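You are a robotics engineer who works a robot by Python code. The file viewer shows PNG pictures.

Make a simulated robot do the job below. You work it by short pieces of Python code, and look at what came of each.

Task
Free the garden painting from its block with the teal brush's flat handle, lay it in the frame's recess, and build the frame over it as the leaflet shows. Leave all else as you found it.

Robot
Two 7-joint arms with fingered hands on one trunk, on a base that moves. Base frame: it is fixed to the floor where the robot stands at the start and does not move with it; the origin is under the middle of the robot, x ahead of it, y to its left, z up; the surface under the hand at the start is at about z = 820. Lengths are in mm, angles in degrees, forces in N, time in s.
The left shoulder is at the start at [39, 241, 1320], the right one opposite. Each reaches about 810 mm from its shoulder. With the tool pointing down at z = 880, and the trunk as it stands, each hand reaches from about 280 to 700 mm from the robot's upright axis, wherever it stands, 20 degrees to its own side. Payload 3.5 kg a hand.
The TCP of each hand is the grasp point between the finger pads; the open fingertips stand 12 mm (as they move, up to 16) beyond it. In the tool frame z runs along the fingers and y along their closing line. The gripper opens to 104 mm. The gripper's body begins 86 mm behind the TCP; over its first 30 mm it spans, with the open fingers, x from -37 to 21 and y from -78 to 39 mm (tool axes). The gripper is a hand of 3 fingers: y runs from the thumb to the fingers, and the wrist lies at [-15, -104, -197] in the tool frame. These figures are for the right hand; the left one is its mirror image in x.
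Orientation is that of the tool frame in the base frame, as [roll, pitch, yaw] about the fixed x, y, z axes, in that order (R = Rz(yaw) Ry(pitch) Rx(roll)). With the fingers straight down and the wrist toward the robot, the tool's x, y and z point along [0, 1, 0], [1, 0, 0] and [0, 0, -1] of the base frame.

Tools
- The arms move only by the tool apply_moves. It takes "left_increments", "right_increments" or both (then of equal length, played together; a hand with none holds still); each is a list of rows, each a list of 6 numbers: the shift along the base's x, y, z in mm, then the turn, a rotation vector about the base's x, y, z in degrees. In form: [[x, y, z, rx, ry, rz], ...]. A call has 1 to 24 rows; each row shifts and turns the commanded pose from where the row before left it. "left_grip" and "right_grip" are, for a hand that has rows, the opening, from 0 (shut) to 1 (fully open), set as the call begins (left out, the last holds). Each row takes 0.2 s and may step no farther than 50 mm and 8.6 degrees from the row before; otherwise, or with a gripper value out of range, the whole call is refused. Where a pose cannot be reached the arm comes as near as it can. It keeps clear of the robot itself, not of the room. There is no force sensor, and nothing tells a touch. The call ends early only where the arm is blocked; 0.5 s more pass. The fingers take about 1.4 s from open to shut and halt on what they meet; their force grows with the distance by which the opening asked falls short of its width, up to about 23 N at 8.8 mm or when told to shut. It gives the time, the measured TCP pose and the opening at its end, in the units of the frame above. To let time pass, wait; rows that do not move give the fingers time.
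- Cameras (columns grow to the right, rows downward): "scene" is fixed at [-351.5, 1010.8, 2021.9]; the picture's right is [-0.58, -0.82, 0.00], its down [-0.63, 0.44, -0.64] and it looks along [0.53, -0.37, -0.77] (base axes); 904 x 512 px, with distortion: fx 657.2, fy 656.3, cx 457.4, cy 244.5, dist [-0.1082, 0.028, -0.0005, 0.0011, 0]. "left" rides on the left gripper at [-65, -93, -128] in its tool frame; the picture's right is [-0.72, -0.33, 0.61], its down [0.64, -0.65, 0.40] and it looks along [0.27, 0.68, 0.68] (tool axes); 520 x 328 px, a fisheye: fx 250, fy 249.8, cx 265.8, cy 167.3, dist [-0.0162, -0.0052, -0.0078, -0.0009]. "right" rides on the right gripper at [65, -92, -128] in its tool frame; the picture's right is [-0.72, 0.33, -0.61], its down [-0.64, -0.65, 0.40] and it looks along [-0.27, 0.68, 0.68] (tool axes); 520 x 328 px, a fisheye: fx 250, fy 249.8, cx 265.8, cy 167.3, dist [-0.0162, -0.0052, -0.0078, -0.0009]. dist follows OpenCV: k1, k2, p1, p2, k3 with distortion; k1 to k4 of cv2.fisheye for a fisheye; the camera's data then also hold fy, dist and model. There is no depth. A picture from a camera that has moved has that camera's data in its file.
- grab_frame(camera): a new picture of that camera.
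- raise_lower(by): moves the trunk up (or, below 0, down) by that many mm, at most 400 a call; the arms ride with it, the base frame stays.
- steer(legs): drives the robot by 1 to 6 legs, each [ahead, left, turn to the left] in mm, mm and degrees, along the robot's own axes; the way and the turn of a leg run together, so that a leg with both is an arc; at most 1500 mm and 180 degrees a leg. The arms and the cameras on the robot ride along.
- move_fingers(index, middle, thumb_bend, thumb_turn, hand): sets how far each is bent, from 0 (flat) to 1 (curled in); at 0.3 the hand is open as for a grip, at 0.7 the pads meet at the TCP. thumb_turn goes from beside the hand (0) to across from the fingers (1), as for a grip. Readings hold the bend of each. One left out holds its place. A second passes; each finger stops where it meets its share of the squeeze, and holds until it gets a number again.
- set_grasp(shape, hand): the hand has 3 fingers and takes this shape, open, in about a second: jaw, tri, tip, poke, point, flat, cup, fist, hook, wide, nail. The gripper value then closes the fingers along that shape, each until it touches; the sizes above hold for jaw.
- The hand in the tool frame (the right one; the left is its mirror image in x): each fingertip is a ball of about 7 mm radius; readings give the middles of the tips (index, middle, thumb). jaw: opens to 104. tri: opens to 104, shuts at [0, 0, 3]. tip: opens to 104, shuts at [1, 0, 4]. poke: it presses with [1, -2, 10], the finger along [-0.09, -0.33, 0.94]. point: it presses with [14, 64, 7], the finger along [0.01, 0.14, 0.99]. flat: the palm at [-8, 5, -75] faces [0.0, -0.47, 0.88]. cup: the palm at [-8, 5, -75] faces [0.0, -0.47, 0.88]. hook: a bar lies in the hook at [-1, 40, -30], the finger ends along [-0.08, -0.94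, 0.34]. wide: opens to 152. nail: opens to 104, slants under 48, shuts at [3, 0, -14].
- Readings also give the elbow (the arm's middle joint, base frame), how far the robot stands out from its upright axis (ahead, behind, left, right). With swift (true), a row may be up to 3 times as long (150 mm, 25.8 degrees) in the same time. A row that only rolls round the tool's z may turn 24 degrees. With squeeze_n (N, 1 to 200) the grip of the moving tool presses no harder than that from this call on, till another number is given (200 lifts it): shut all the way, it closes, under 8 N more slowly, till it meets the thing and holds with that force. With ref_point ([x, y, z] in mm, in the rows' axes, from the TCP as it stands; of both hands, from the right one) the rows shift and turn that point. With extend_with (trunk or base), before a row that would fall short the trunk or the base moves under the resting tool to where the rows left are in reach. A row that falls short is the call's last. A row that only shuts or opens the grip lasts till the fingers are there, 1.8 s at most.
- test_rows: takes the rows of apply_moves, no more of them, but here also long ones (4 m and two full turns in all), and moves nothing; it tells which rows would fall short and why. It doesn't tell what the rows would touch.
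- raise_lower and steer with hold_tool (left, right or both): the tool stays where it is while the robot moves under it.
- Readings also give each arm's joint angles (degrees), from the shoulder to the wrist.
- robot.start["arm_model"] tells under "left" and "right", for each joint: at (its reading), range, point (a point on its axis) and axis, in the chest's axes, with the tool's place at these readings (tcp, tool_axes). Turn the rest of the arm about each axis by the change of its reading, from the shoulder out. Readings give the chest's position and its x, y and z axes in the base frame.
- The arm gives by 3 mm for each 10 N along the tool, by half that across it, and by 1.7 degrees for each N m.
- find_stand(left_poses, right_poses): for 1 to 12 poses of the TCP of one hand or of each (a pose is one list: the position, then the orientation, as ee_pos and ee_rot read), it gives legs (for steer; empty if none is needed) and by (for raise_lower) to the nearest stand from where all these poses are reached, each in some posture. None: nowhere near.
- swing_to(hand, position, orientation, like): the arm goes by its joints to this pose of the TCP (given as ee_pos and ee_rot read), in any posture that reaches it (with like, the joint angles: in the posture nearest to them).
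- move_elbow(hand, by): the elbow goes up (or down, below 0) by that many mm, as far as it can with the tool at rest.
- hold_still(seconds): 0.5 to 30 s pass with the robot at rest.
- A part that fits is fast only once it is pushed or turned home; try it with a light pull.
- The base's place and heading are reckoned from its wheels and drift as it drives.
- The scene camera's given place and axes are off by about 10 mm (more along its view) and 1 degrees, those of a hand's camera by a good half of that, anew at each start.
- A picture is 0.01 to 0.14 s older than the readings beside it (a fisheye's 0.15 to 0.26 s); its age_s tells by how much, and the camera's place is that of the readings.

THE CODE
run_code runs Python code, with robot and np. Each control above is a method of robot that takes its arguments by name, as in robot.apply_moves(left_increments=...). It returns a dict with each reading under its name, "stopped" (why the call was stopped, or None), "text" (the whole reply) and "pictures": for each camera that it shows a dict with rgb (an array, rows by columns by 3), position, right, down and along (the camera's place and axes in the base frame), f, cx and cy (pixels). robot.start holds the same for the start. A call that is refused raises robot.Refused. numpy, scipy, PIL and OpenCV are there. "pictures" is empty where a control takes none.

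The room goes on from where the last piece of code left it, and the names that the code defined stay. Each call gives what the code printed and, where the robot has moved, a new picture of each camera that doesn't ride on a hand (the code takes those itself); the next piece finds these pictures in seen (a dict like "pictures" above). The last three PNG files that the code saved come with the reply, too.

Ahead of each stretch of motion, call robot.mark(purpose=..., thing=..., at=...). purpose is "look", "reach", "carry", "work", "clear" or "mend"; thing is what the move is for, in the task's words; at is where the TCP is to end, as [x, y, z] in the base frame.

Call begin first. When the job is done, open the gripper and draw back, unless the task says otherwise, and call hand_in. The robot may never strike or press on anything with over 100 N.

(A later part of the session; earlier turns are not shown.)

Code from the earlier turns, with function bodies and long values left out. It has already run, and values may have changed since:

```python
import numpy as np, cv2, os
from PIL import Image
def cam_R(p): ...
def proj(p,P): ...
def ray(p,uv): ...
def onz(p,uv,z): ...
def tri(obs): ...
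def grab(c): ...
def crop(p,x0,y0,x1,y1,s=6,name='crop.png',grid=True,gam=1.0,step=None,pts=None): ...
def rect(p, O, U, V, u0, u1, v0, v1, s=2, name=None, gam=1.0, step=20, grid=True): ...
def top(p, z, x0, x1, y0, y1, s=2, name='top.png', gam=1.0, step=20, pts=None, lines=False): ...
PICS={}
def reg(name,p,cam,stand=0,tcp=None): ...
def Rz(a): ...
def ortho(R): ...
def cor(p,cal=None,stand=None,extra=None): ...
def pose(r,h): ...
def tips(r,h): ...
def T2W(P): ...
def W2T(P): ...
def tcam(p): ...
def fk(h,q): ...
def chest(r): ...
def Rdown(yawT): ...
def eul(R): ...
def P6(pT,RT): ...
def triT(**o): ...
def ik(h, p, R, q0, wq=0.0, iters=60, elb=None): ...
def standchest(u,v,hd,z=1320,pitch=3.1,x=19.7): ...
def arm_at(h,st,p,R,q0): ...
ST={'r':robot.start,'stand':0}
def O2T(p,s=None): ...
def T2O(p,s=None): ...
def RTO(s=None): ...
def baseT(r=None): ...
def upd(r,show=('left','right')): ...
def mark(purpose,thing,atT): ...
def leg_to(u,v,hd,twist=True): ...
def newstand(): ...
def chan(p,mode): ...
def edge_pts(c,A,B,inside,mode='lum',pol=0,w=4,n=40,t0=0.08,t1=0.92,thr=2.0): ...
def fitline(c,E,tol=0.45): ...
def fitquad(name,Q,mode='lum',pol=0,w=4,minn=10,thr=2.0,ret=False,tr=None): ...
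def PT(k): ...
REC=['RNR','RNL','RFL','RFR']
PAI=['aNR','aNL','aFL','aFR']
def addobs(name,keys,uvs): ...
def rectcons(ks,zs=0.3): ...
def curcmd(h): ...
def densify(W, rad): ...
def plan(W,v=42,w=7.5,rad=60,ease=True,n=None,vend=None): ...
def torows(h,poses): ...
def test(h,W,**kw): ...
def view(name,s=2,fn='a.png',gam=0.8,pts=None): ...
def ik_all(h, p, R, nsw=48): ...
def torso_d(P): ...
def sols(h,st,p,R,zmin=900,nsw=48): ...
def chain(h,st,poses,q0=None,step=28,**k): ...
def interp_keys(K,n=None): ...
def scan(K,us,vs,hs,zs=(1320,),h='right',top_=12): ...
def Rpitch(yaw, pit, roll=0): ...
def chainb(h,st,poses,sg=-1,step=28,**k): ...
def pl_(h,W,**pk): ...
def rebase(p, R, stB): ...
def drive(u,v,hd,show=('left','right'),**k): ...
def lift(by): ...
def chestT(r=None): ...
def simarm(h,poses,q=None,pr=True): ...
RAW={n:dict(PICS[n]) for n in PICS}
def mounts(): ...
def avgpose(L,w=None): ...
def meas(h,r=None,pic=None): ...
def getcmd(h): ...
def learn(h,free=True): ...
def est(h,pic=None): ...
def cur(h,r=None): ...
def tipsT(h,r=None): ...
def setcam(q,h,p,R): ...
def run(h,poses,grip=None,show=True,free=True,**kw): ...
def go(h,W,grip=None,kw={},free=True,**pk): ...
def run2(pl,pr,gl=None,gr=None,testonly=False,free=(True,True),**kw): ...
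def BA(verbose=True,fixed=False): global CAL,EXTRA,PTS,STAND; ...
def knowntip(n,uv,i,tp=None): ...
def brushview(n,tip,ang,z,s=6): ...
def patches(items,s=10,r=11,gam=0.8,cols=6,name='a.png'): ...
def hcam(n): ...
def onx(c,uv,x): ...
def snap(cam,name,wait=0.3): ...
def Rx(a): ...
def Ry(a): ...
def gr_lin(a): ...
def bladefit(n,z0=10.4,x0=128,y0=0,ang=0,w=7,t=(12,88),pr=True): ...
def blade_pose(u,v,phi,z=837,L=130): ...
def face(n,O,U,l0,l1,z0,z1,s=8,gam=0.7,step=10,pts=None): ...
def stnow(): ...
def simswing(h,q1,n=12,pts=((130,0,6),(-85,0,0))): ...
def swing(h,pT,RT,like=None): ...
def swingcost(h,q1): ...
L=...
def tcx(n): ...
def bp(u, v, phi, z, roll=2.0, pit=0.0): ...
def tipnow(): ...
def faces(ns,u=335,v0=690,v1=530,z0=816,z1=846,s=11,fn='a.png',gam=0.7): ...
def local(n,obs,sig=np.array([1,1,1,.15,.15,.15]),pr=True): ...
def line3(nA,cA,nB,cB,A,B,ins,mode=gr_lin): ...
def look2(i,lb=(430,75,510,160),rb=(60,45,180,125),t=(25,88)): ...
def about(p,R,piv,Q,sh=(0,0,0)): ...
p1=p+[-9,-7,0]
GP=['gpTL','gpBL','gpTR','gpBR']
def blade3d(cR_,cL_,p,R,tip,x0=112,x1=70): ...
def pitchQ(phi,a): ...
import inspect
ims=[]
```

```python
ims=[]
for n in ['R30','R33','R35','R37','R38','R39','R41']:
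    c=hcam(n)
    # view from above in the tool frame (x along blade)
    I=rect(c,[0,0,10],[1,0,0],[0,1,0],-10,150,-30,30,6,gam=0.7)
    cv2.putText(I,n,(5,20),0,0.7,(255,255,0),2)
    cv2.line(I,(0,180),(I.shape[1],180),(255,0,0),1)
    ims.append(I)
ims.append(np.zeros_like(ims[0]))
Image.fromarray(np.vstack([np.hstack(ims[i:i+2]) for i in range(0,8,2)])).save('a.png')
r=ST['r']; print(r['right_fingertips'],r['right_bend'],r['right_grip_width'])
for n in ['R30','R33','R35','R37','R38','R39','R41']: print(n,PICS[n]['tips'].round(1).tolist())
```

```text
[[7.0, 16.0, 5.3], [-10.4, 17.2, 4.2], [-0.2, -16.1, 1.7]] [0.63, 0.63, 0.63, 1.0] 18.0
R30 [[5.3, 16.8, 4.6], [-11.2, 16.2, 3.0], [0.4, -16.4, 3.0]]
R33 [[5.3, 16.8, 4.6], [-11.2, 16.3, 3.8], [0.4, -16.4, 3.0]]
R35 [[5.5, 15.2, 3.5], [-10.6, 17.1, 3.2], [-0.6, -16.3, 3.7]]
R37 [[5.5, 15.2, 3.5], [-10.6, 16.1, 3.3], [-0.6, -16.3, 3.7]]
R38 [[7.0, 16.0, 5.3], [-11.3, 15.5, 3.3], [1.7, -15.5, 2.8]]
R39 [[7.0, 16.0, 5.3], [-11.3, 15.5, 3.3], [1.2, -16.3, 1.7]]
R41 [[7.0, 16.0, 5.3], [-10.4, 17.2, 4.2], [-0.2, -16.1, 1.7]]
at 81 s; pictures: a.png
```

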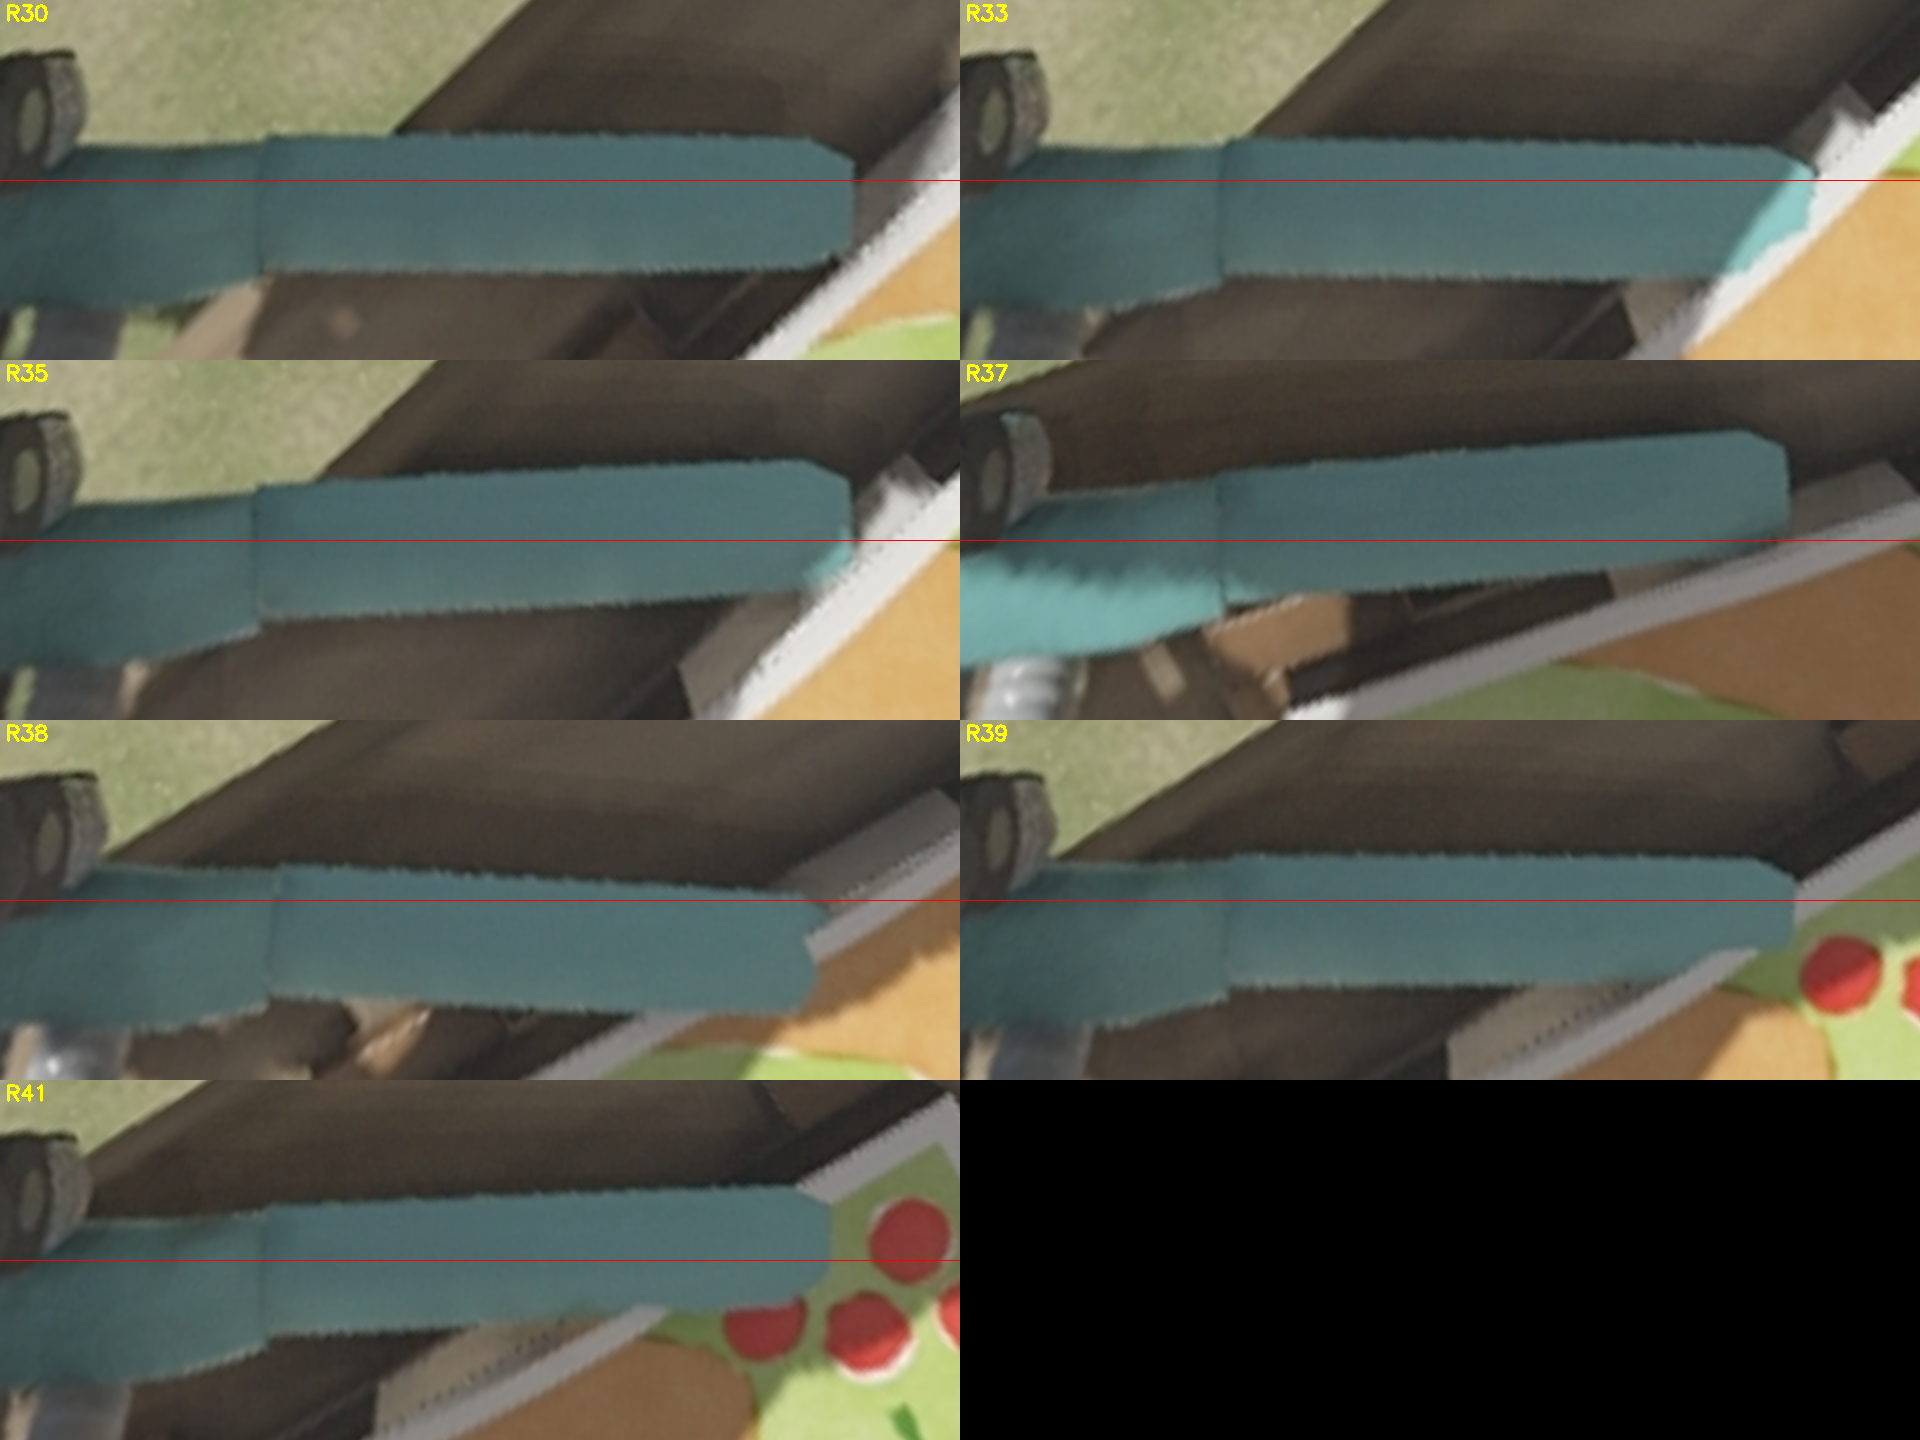

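```python
import matplotlib
def chroma(I):
    I=I.astype(float)+4; return I/I.sum(2,keepdims=True)
L=[]
for n in ['L30','L32','L33','L37','L38','L39','L41']:
    I=rect(tcam(n),[343,0,842],[0,-1,0],[0,0,-1],-720,-560,0,14,12,gam=1.0)
    I=cv2.resize(I,None,fx=1,fy=1.6,interpolation=cv2.INTER_CUBIC)
    C=chroma(I); V=np.clip((C-1/3)*6+0.5,0,1); V=(V*255).astype('u1').copy()
    for z in range(828,842,1): cv2.line(V,(0,int((842-z)*19.2)),(8,int((842-z)*19.2)),(0,0,0))
    for z in (832,835): cv2.line(V,(0,int((842-z)*19.2)),(1920,int((842-z)*19.2)),(255,255,255))
    for v in range(570,720,10): cv2.putText(V,str(v),(int((720-v)*12)-10,20),0,0.4,(0,0,0))
    cv2.putText(V,n,(5,60),0,0.7,(0,0,0),2); L.append(V)
Image.fromarray(np.vstack(L)).save('a.png')
```

```text
Traceback (most recent call last):
  File "code95", line 1, in <module>
    import matplotlib
ModuleNotFoundError: No module named 'matplotlib'
at 81 s; pictures: none, as the robot has not moved
```

```python
def chroma(I):
    I=I.astype(float)+4; return I/I.sum(2,keepdims=True)
L=[]
for n in ['L30','L32','L33','L37','L38','L39','L41']:
    I=rect(tcam(n),[343,0,842],[0,-1,0],[0,0,-1],-720,-560,0,14,12,gam=1.0)
    I=cv2.resize(I,None,fx=1,fy=1.6,interpolation=cv2.INTER_CUBIC)
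    C=chroma(I); V=np.clip((C-1/3)*6+0.5,0,1); V=(V*255).astype('u1').copy()
    for z in range(828,842,1): cv2.line(V,(0,int((842-z)*19.2)),(8,int((842-z)*19.2)),(0,0,0))
    for z in (832,835): cv2.line(V,(0,int((842-z)*19.2)),(1920,int((842-z)*19.2)),(255,255,255))
    for v in range(570,720,10): cv2.putText(V,str(v),(int((720-v)*12)-10,20),0,0.4,(0,0,0))
    cv2.putText(V,n,(5,60),0,0.7,(0,0,0),2); L.append(V)
Image.fromarray(np.vstack(L)).save('a.png')
```

```text
at 81 s; pictures: a.png
```

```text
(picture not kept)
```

```python
for k in PAI+GP+REC: print(k,PT(k).round(1))
crop(PICS['R41'],55,70,185,135,s=14,name='a.png',gam=0.7,step=5,pts=proj(tcx('R41'),[PT(k) for k in PAI+GP]))
crop(PICS['L41'],375,135,470,235,s=14,name='b.png',gam=0.7,step=5,pts=proj(tcx('L41'),[PT(k) for k in PAI+GP]))
```

```text
aNR [334.9 542.7 832.2]
aNL [335.2 718.8 832. ]
aFL [461.4 718.6 832.2]
aFR [461.1 542.5 832.2]
gpTL [337.1 657.1 830.9]
gpBL [337.3 657.1 821.1]
gpTR [336.3 602.8 830.9]
gpBR [336.7 602.5 821.4]
RNR [372.6 129.7 832.9]
RNL [373.1 310.  832.9]
RFL [502.9 309.8 833. ]
RFR [502.5 129.4 832.8]
at 81 s; pictures: a.png, b.png
```

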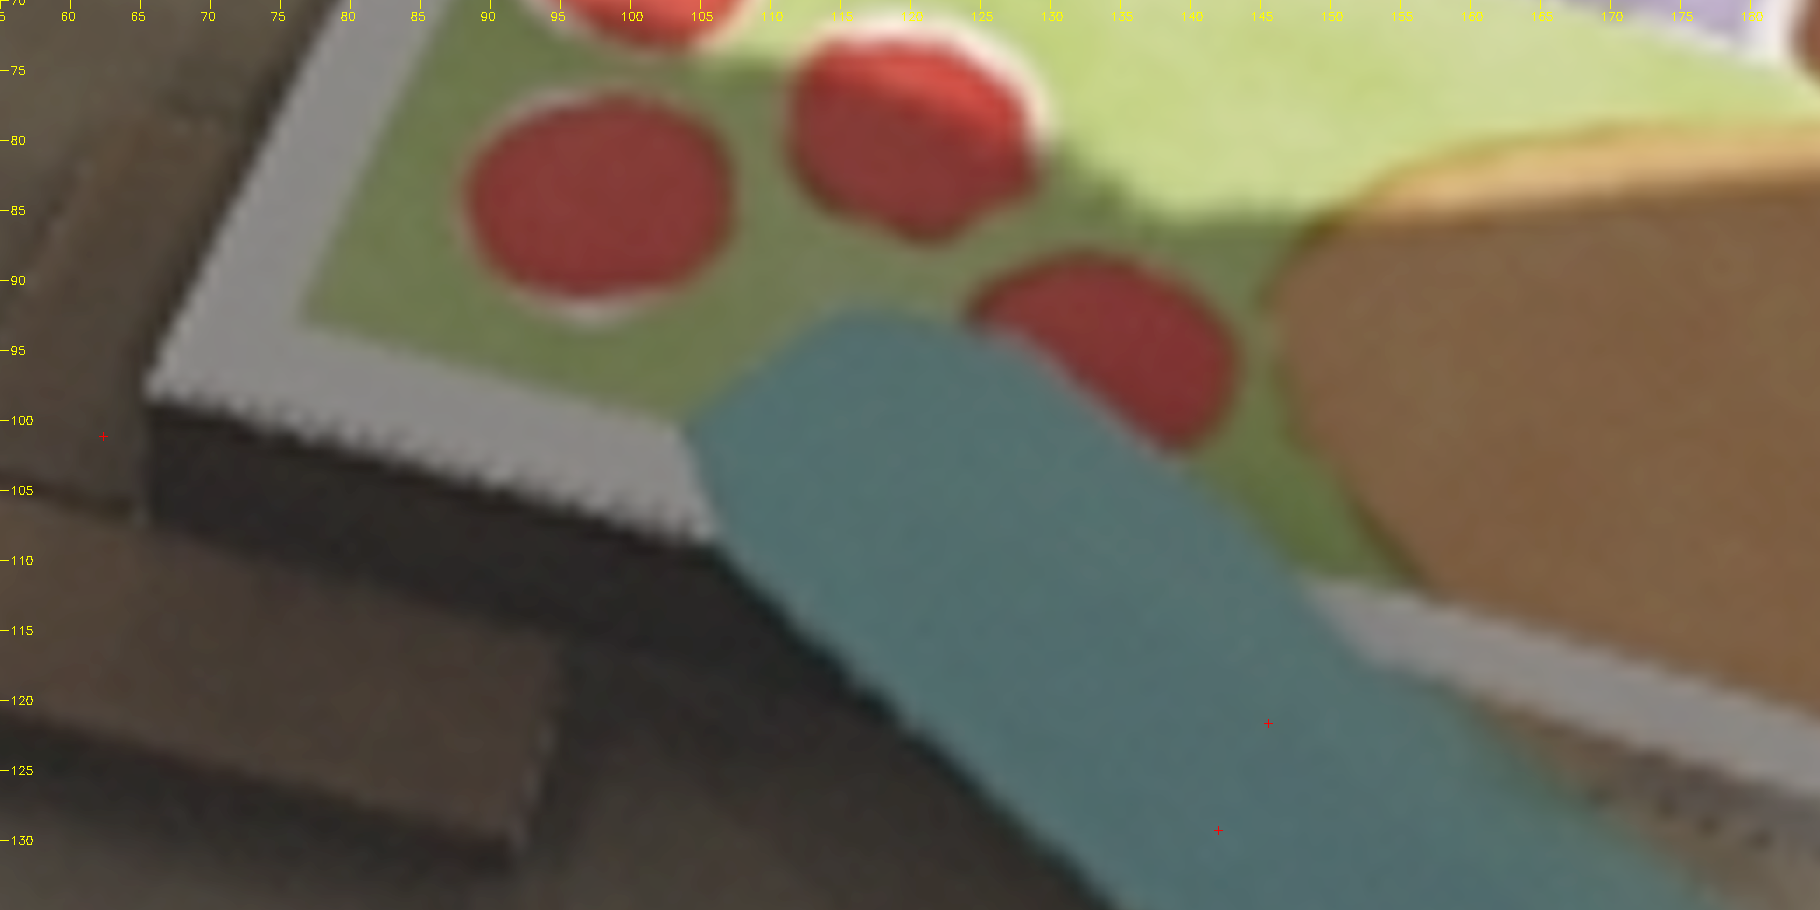

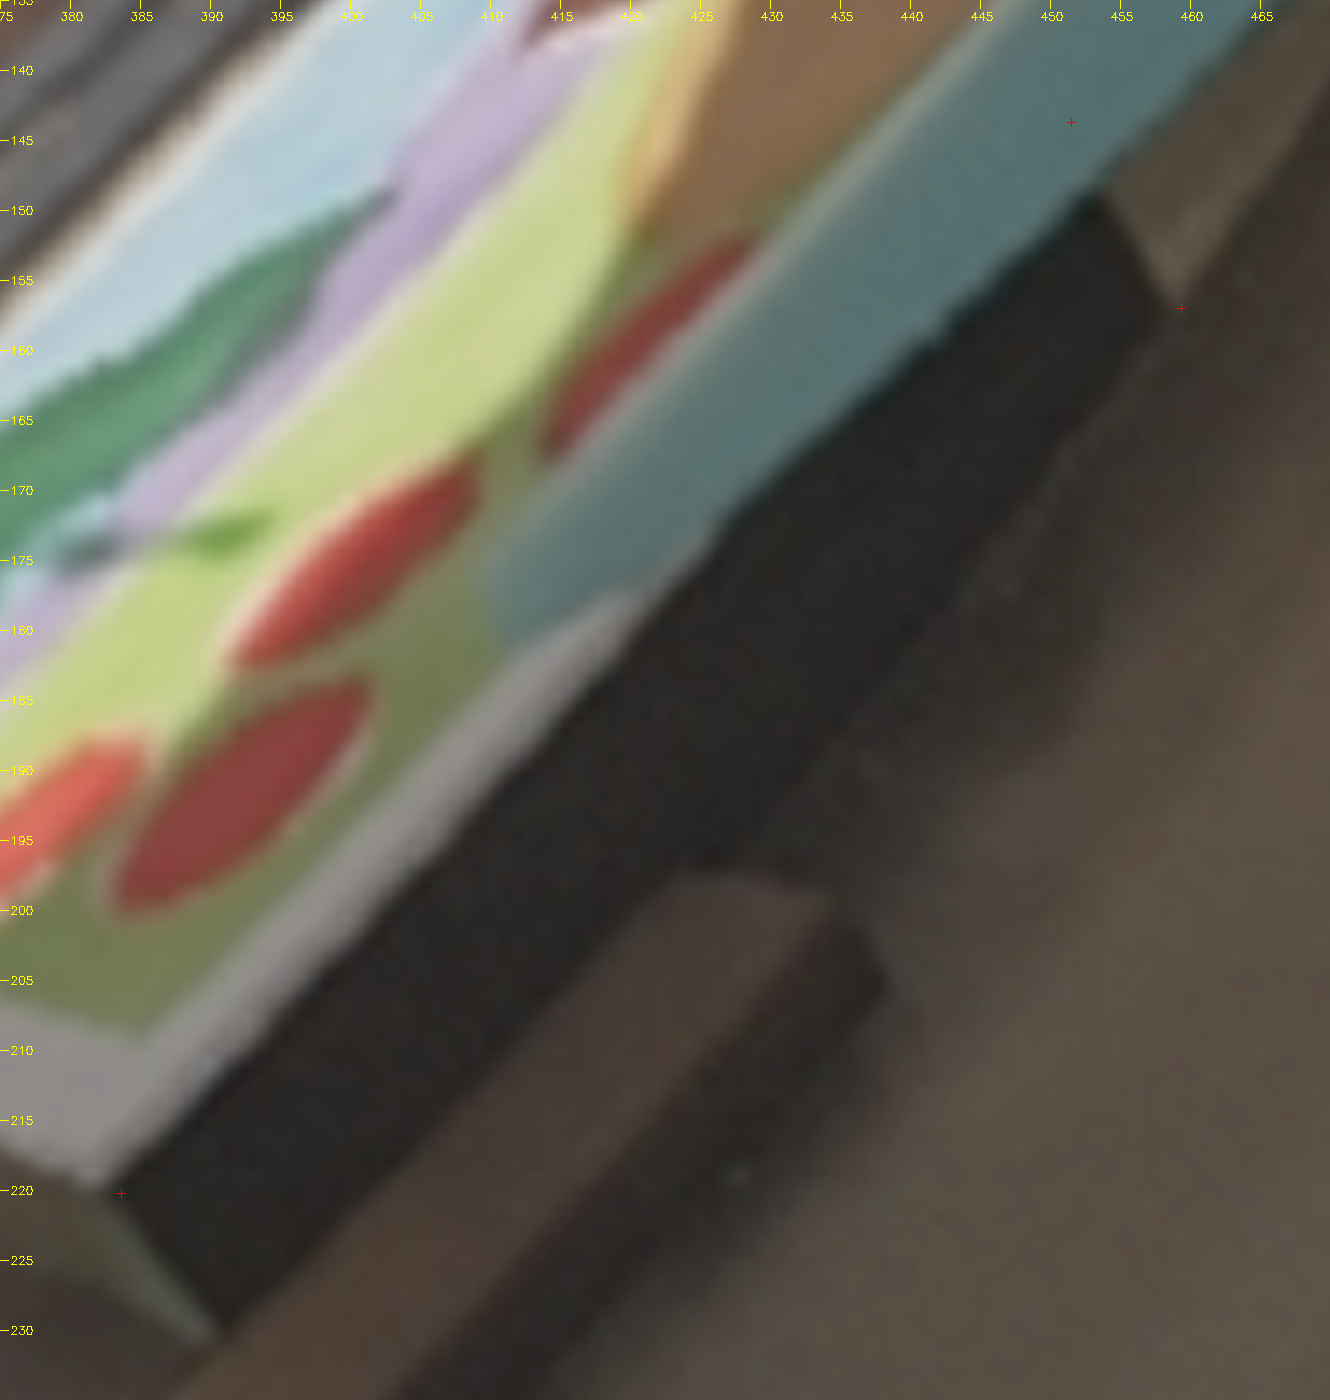

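```python
cR_,cL_=tcx('R41'),tcx('L41')
P={'paper':((65.5,97.8),(381.8,220)),'paint':((76.3,92.8),(384.8,209)),'flA':((97.8,84.2),(392.3,191.7)),'flB':((120,79.7),(400.5,175)),'tipL':((103.7,100.5),(411.3,181.7)),'tipR':((115.5,92.3),(409.7,174.3))}
p,R=cur('right')
for k,(a,b) in P.items():
    X,e=tri([(cR_,a),(cL_,b)]); print(k,X.round(1),e,'tool',(R.T@(X-p)).round(1))
```

```text
paper [339.7 718.3 830.7] [array([-0.2, -0.4]), array([ 0.6, -0.1])] tool [151.7 -25.2  15. ]
paint [345.2 711.9 831.7] [array([-0.3, -0.6]), array([ 0.9, -0.1])] tool [149.3 -17.1  14.3]
flA [357.3 698.8 831.6] [array([-0.1, -0.2]), array([ 0.3, -0. ])] tool [144.6   0.1  15. ]
flB [367.2 683.9 831.9] [array([-0.2, -0.4]), array([ 0.5, -0.1])] tool [137.1  16.4  15.2]
tipL [344.6 690.2 831.9] [array([-0.2, -0.4]), array([ 0.5, -0.1])] tool [130.5  -6.2  14.4]
tipR [354.2 684.  832.1] [array([-0.2, -0.5]), array([ 0.6, -0.1])] tool [130.3   5.3  14.6]
at 81 s; pictures: none, as the robot has not moved
```

```python
TIP=np.array([130.4,-0.5,14.5])
p,R=curcmd('right'); tip=p+R@TIP; print(tip.round(1))
Q=Rz(-4)@pitchQ(58,-1.6)
p2,R2=about(p,R,tip,Q,(5,20,-0.2)); print(p2)
mark('work','garden painting: cut its glue with the brush handle',p2)
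go('right',[(p2,R2)],v=6,w=1.5,free=False)
snap('right','R42');snap('left','L42')
def borderview(ns,fn='c.png'):
    L=[]
    for n in ns:
        I=rect(tcam(n),[343,0,842],[0,-1,0],[0,0,-1],-730,-570,0,16,12,gam=0.7)
        V=cv2.resize(I,None,fx=1,fy=1.6,interpolation=cv2.INTER_CUBIC)
        for z in (832,835): cv2.line(V,(0,int((842-z)*19.2)),(1920,int((842-z)*19.2)),(255,255,255))
        for v in range(580,730,10): cv2.putText(V,str(v),(int((730-v)*12)-10,20),0,0.4,(0,0,0))
        cv2.putText(V,n,(5,60),0,0.7,(0,0,0),2); L.append(V)
    Image.fromarray(np.vstack(L)).save(fn)
crop(PICS['R42'],50,55,220,160,s=10,name='a.png',gam=0.7,step=5)
crop(PICS['L42'],350,110,490,245,s=10,name='b.png',gam=0.7,step=5)
borderview(['L37','L41','L42'])
```

```text
[349.7 687.9 832.9]
[277.88869013 601.97096599 842.42154773]
right t 82.2 [278.2 602.8 842.8] z [ 0.044  0.012 -0.999] y [ 0.809 -0.587  0.028] w 18.0 elb [ 43. 410. 994.] q [22, -1, -47, 93, -28, -105, 88]
   err [0.3 0.8 0.4] [0.16 0.28 0.08]
at 82 s; pictures: scene, a.png, b.png, c.png
```

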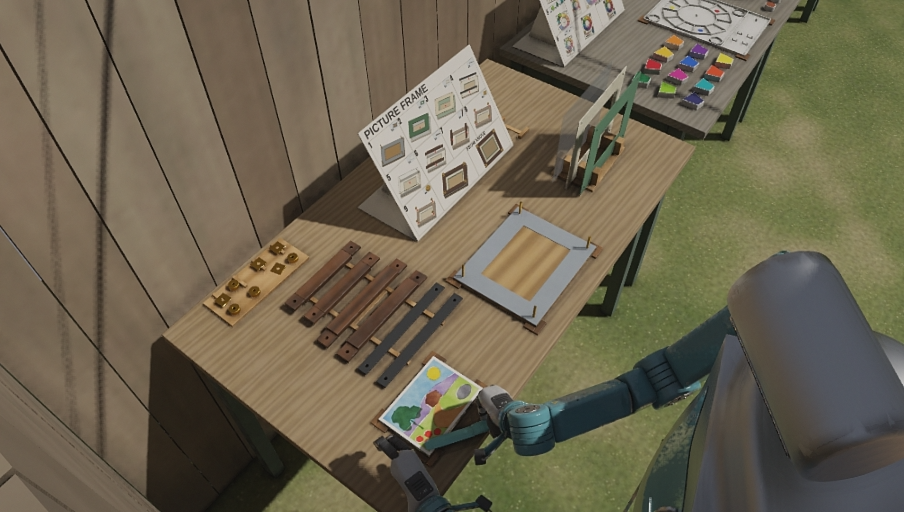

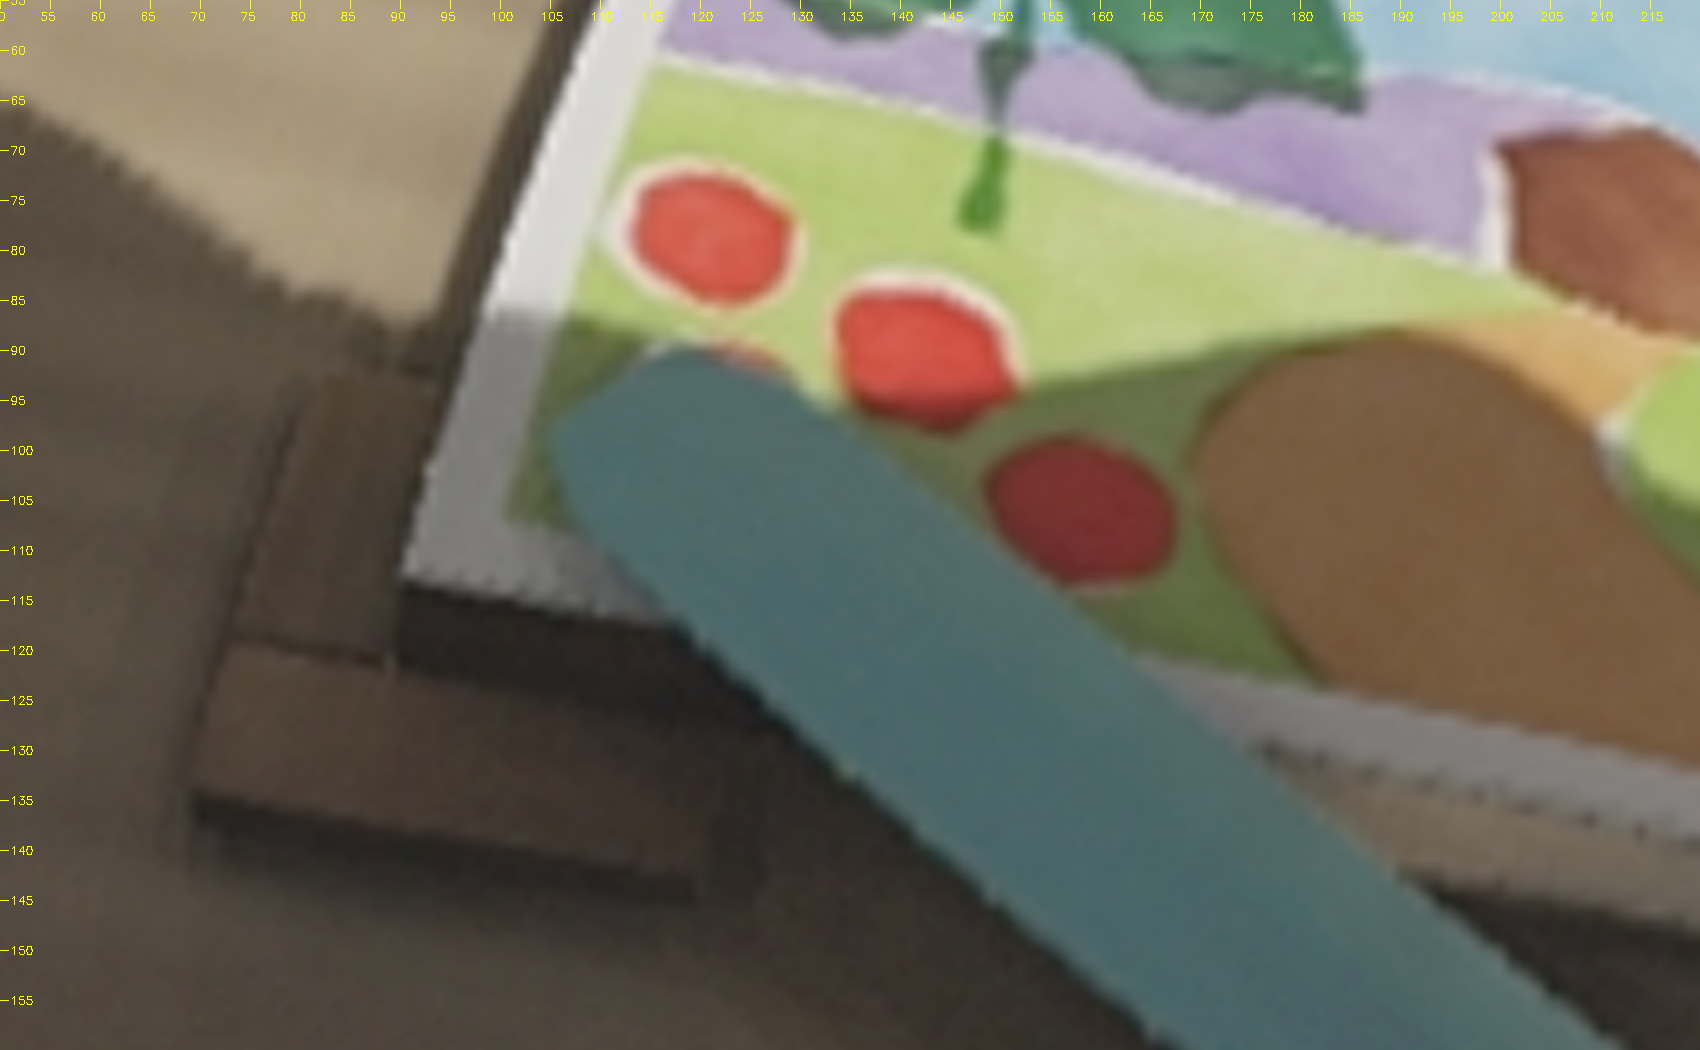

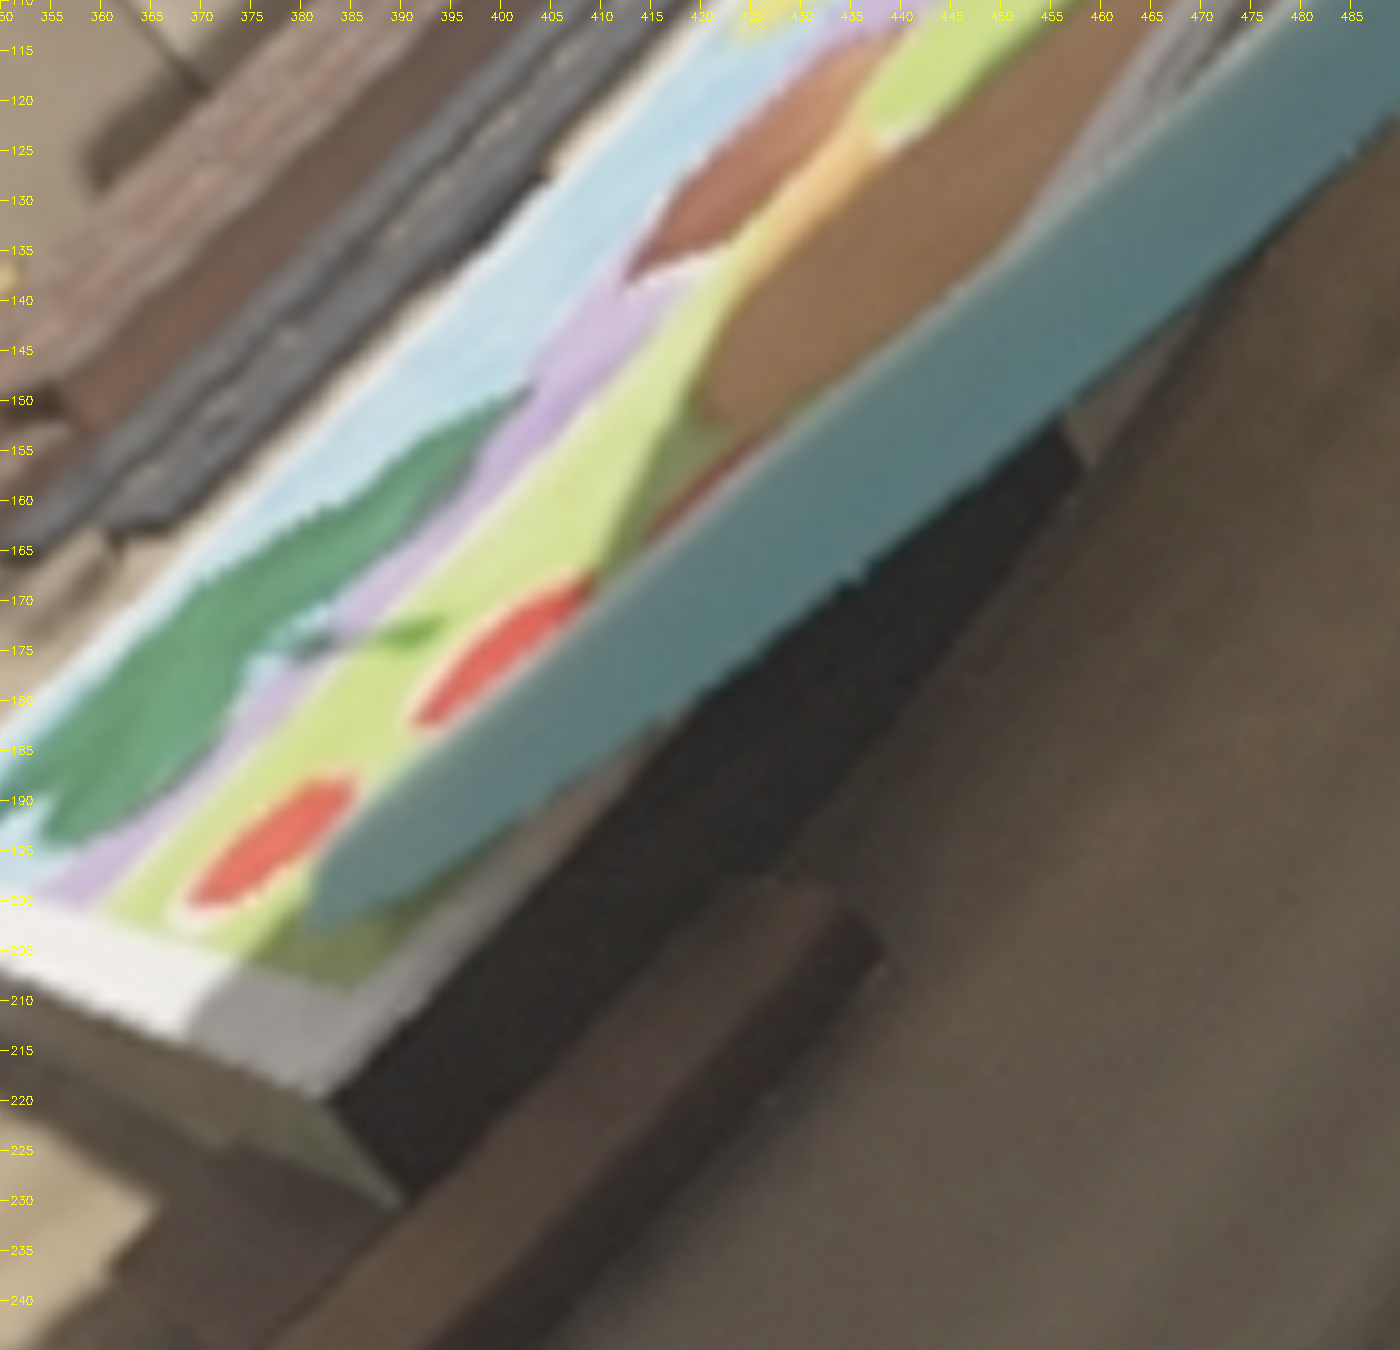

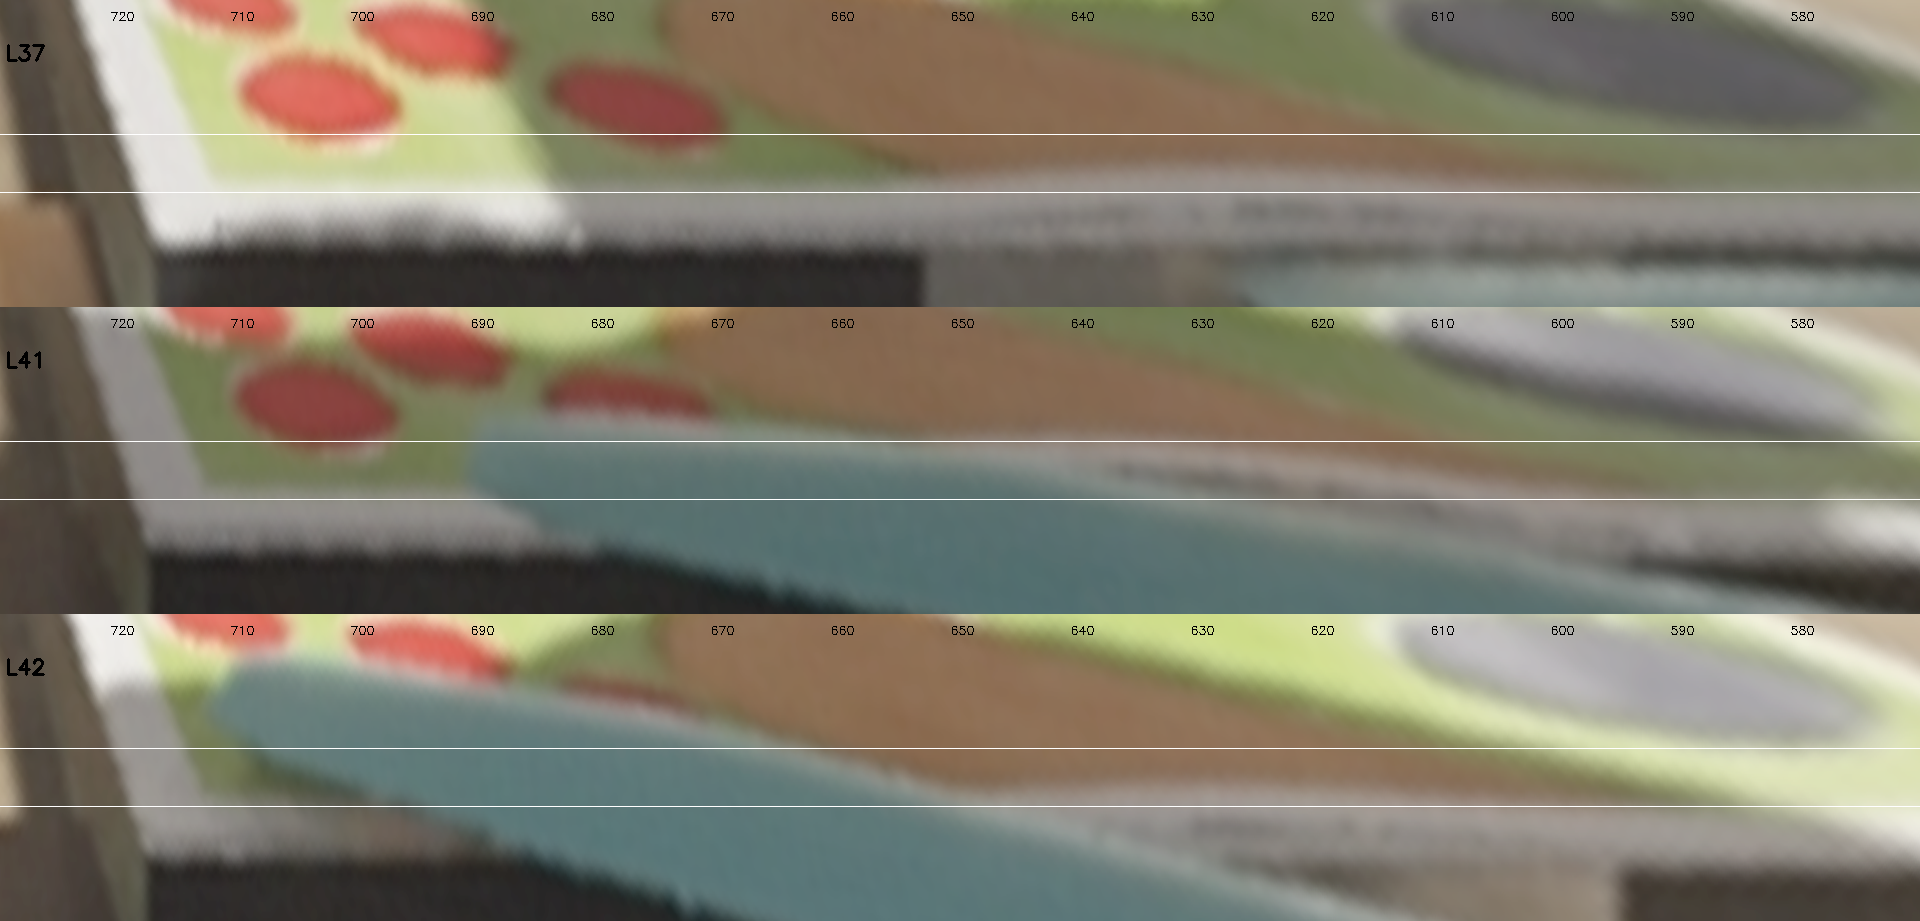

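```python
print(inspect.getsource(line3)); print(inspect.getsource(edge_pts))
cR_,cL_=tcx('R42'),tcx('L42')
P={'paper':((90.2,112.5),(381.8,220)),'paint':((100.7,106.7),(384.8,209)),'flB':((142.3,90.7),(400.5,175)),'flC':((121,78.8),(377,194.5)),'tipL':((105,98.7),(380.5,203)),'tipR':((116,89.7),(381.7,195.7))}
p,R=cur('right')
for k,(a,b) in P.items():
    X,e=tri([(cR_,a),(cL_,b)]); print(k,X.round(1),e,'tool',(R.T@(X-p)).round(1))
o=blade3d(cR_,cL_,p,R,np.array([130,0,5.]),x1=60)
p1,R1=O2T(RAW['R41']['tcp'][0]),RTO().T@RAW['R41']['tcp'][1]
o=blade3d(tcx('R41'),tcx('L41'),p1,R1,np.array([130,0,7.]),x1=60)
```

```text
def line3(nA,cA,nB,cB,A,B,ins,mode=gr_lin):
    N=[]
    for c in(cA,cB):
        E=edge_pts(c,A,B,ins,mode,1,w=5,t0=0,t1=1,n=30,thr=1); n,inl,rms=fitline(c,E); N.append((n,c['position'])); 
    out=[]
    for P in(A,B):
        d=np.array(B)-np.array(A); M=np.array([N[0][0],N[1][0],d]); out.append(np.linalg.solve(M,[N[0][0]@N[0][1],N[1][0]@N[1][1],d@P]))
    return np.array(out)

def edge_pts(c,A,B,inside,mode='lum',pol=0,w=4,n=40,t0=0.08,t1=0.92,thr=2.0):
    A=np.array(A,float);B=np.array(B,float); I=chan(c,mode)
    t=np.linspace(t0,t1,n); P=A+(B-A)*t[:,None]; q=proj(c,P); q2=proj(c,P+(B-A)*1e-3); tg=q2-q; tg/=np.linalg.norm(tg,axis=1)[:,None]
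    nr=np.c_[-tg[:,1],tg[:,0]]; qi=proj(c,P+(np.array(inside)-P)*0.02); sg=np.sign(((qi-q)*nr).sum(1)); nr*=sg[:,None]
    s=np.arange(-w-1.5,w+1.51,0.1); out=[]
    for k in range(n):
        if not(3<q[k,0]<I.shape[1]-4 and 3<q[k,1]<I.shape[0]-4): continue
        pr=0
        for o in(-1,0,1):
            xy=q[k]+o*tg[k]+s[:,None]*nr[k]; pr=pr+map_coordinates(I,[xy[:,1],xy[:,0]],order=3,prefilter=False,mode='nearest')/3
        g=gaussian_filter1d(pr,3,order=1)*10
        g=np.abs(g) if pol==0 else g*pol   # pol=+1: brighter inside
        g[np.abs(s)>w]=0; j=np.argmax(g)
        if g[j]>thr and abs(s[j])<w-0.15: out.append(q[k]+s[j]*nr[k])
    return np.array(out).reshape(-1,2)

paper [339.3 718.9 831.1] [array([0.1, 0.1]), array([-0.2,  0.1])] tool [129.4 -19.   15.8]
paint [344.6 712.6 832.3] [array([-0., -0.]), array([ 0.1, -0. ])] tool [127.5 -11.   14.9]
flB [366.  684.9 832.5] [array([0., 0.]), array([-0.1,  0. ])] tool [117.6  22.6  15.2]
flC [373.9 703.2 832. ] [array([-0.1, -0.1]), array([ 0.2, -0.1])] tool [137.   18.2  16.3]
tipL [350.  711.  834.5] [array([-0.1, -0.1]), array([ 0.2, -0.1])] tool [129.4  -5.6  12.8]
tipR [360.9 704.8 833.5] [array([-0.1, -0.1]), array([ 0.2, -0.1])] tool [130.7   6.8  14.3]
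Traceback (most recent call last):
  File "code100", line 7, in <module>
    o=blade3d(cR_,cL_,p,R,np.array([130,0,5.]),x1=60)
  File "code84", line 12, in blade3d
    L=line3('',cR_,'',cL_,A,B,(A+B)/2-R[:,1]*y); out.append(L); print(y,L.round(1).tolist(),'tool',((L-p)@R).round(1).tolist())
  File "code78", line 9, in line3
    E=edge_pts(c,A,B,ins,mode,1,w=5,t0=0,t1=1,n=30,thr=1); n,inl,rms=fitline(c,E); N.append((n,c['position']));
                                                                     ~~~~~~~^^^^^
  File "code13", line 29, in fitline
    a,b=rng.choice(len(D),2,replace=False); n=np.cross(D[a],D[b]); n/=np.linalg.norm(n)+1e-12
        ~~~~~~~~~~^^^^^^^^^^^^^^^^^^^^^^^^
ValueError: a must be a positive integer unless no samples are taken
at 82 s; pictures: none, as the robot has not moved
```

```python
def edgeline(c,a,b,ins,w=2.5,mode=gr_lin):
    # refine an image edge between pixels a,b; returns plane normal
    A=onz(c,np.array([a],float),835)[0];B=onz(c,np.array([b],float),835)[0];I_=onz(c,np.array([ins],float),835)[0]
    E=edge_pts(c,A,B,I_,mode,1,w=w,t0=0,t1=1,n=40,thr=1); n,inl,rms=fitline(c,E); return n,E[inl],rms
def edge3(cA,ea,cB,eb,p,R,xs=(120,60)):
    n1,E1,r1=edgeline(cA,*ea); n2,E2,r2=edgeline(cB,*eb); out=[]
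    for x in xs:
        out.append(np.linalg.solve(np.array([n1,n2,R[:,0]]),[n1@cA['position'],n2@cB['position'],R[:,0]@p+x]))
    out=np.array(out); print(out.round(1).tolist(),'tool',((out-p)@R).round(1).tolist(),len(E1),round(r1,2),len(E2),round(r2,2)); return out
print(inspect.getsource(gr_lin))
p,R=cur('right')
edge3(cR_,((110,109),(190,178),(150,125)),cL_,((393,198.5),(490,122),(440,152)),p,R)
edge3(cR_,((129,93),(212,160),(150,125)),cL_,((388,187),(478,110),(440,152)),p,R)
c1,c2=tcx('R41'),tcx('L41')
edge3(c1,((107,110),(190,178),(150,125)),c2,((425,173),(490,115),(440,152)),p1,R1)
edge3(c1,((128,94),(212,160),(150,125)),c2,((415,169),(478,108),(440,152)),p1,R1)
crop(PICS['R42'],80,70,330,260,s=7,name='a.png',gam=0.6,step=10)
crop(PICS['L42'],420,60,519,170,s=12,name='b.png',gam=0.6,step=5)
```

```text
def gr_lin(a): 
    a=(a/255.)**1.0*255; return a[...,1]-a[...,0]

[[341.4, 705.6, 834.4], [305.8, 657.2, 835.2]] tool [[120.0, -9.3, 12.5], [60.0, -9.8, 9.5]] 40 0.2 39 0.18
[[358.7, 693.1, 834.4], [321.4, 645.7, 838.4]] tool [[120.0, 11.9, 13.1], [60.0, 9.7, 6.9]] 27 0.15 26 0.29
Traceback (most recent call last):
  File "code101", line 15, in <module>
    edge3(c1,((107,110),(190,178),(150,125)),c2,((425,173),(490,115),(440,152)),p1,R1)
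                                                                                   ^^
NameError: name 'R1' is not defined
at 82 s; pictures: none, as the robot has not moved
```

```python
def tcpT(n): return O2T(RAW[n]['tcp'][0]),RTO().T@RAW[n]['tcp'][1]
p1,R1=tcpT('R41')
edge3(c1,((107,110),(190,178),(150,125)),c2,((425,173),(490,115),(440,152)),p1,R1)
edge3(c1,((128,94),(145,108),(150,125)),c2,((415,169),(478,108),(440,152)),p1,R1)
edge3(c1,((165,127),(212,163),(150,125)),c2,((415,169),(478,108),(440,152)),p1,R1)
crop(PICS['R42'],80,70,330,260,s=7,name='a.png',gam=0.6,step=10)
crop(PICS['L42'],420,60,519,170,s=12,name='b.png',gam=0.6,step=5)
crop(PICS['L28'],0,0,519,327,s=3,name='c.png',gam=0.8,step=20)
```

```text
[[335.6, 683.6, 832.6], [304.0, 632.6, 835.8]] tool [[120.0, -10.3, 13.6], [60.0, -10.0, 10.3]] 40 0.18 27 0.15
[[354.0, 672.1, 832.2], [321.2, 621.8, 838.0]] tool [[120.0, 11.4, 14.9], [60.0, 10.4, 8.8]] 40 0.24 10 0.28
[[354.0, 672.1, 832.2], [321.1, 621.9, 838.0]] tool [[120.0, 11.4, 14.9], [60.0, 10.2, 8.8]] 40 0.13 10 0.28
at 82 s; pictures: a.png, b.png, c.png
```

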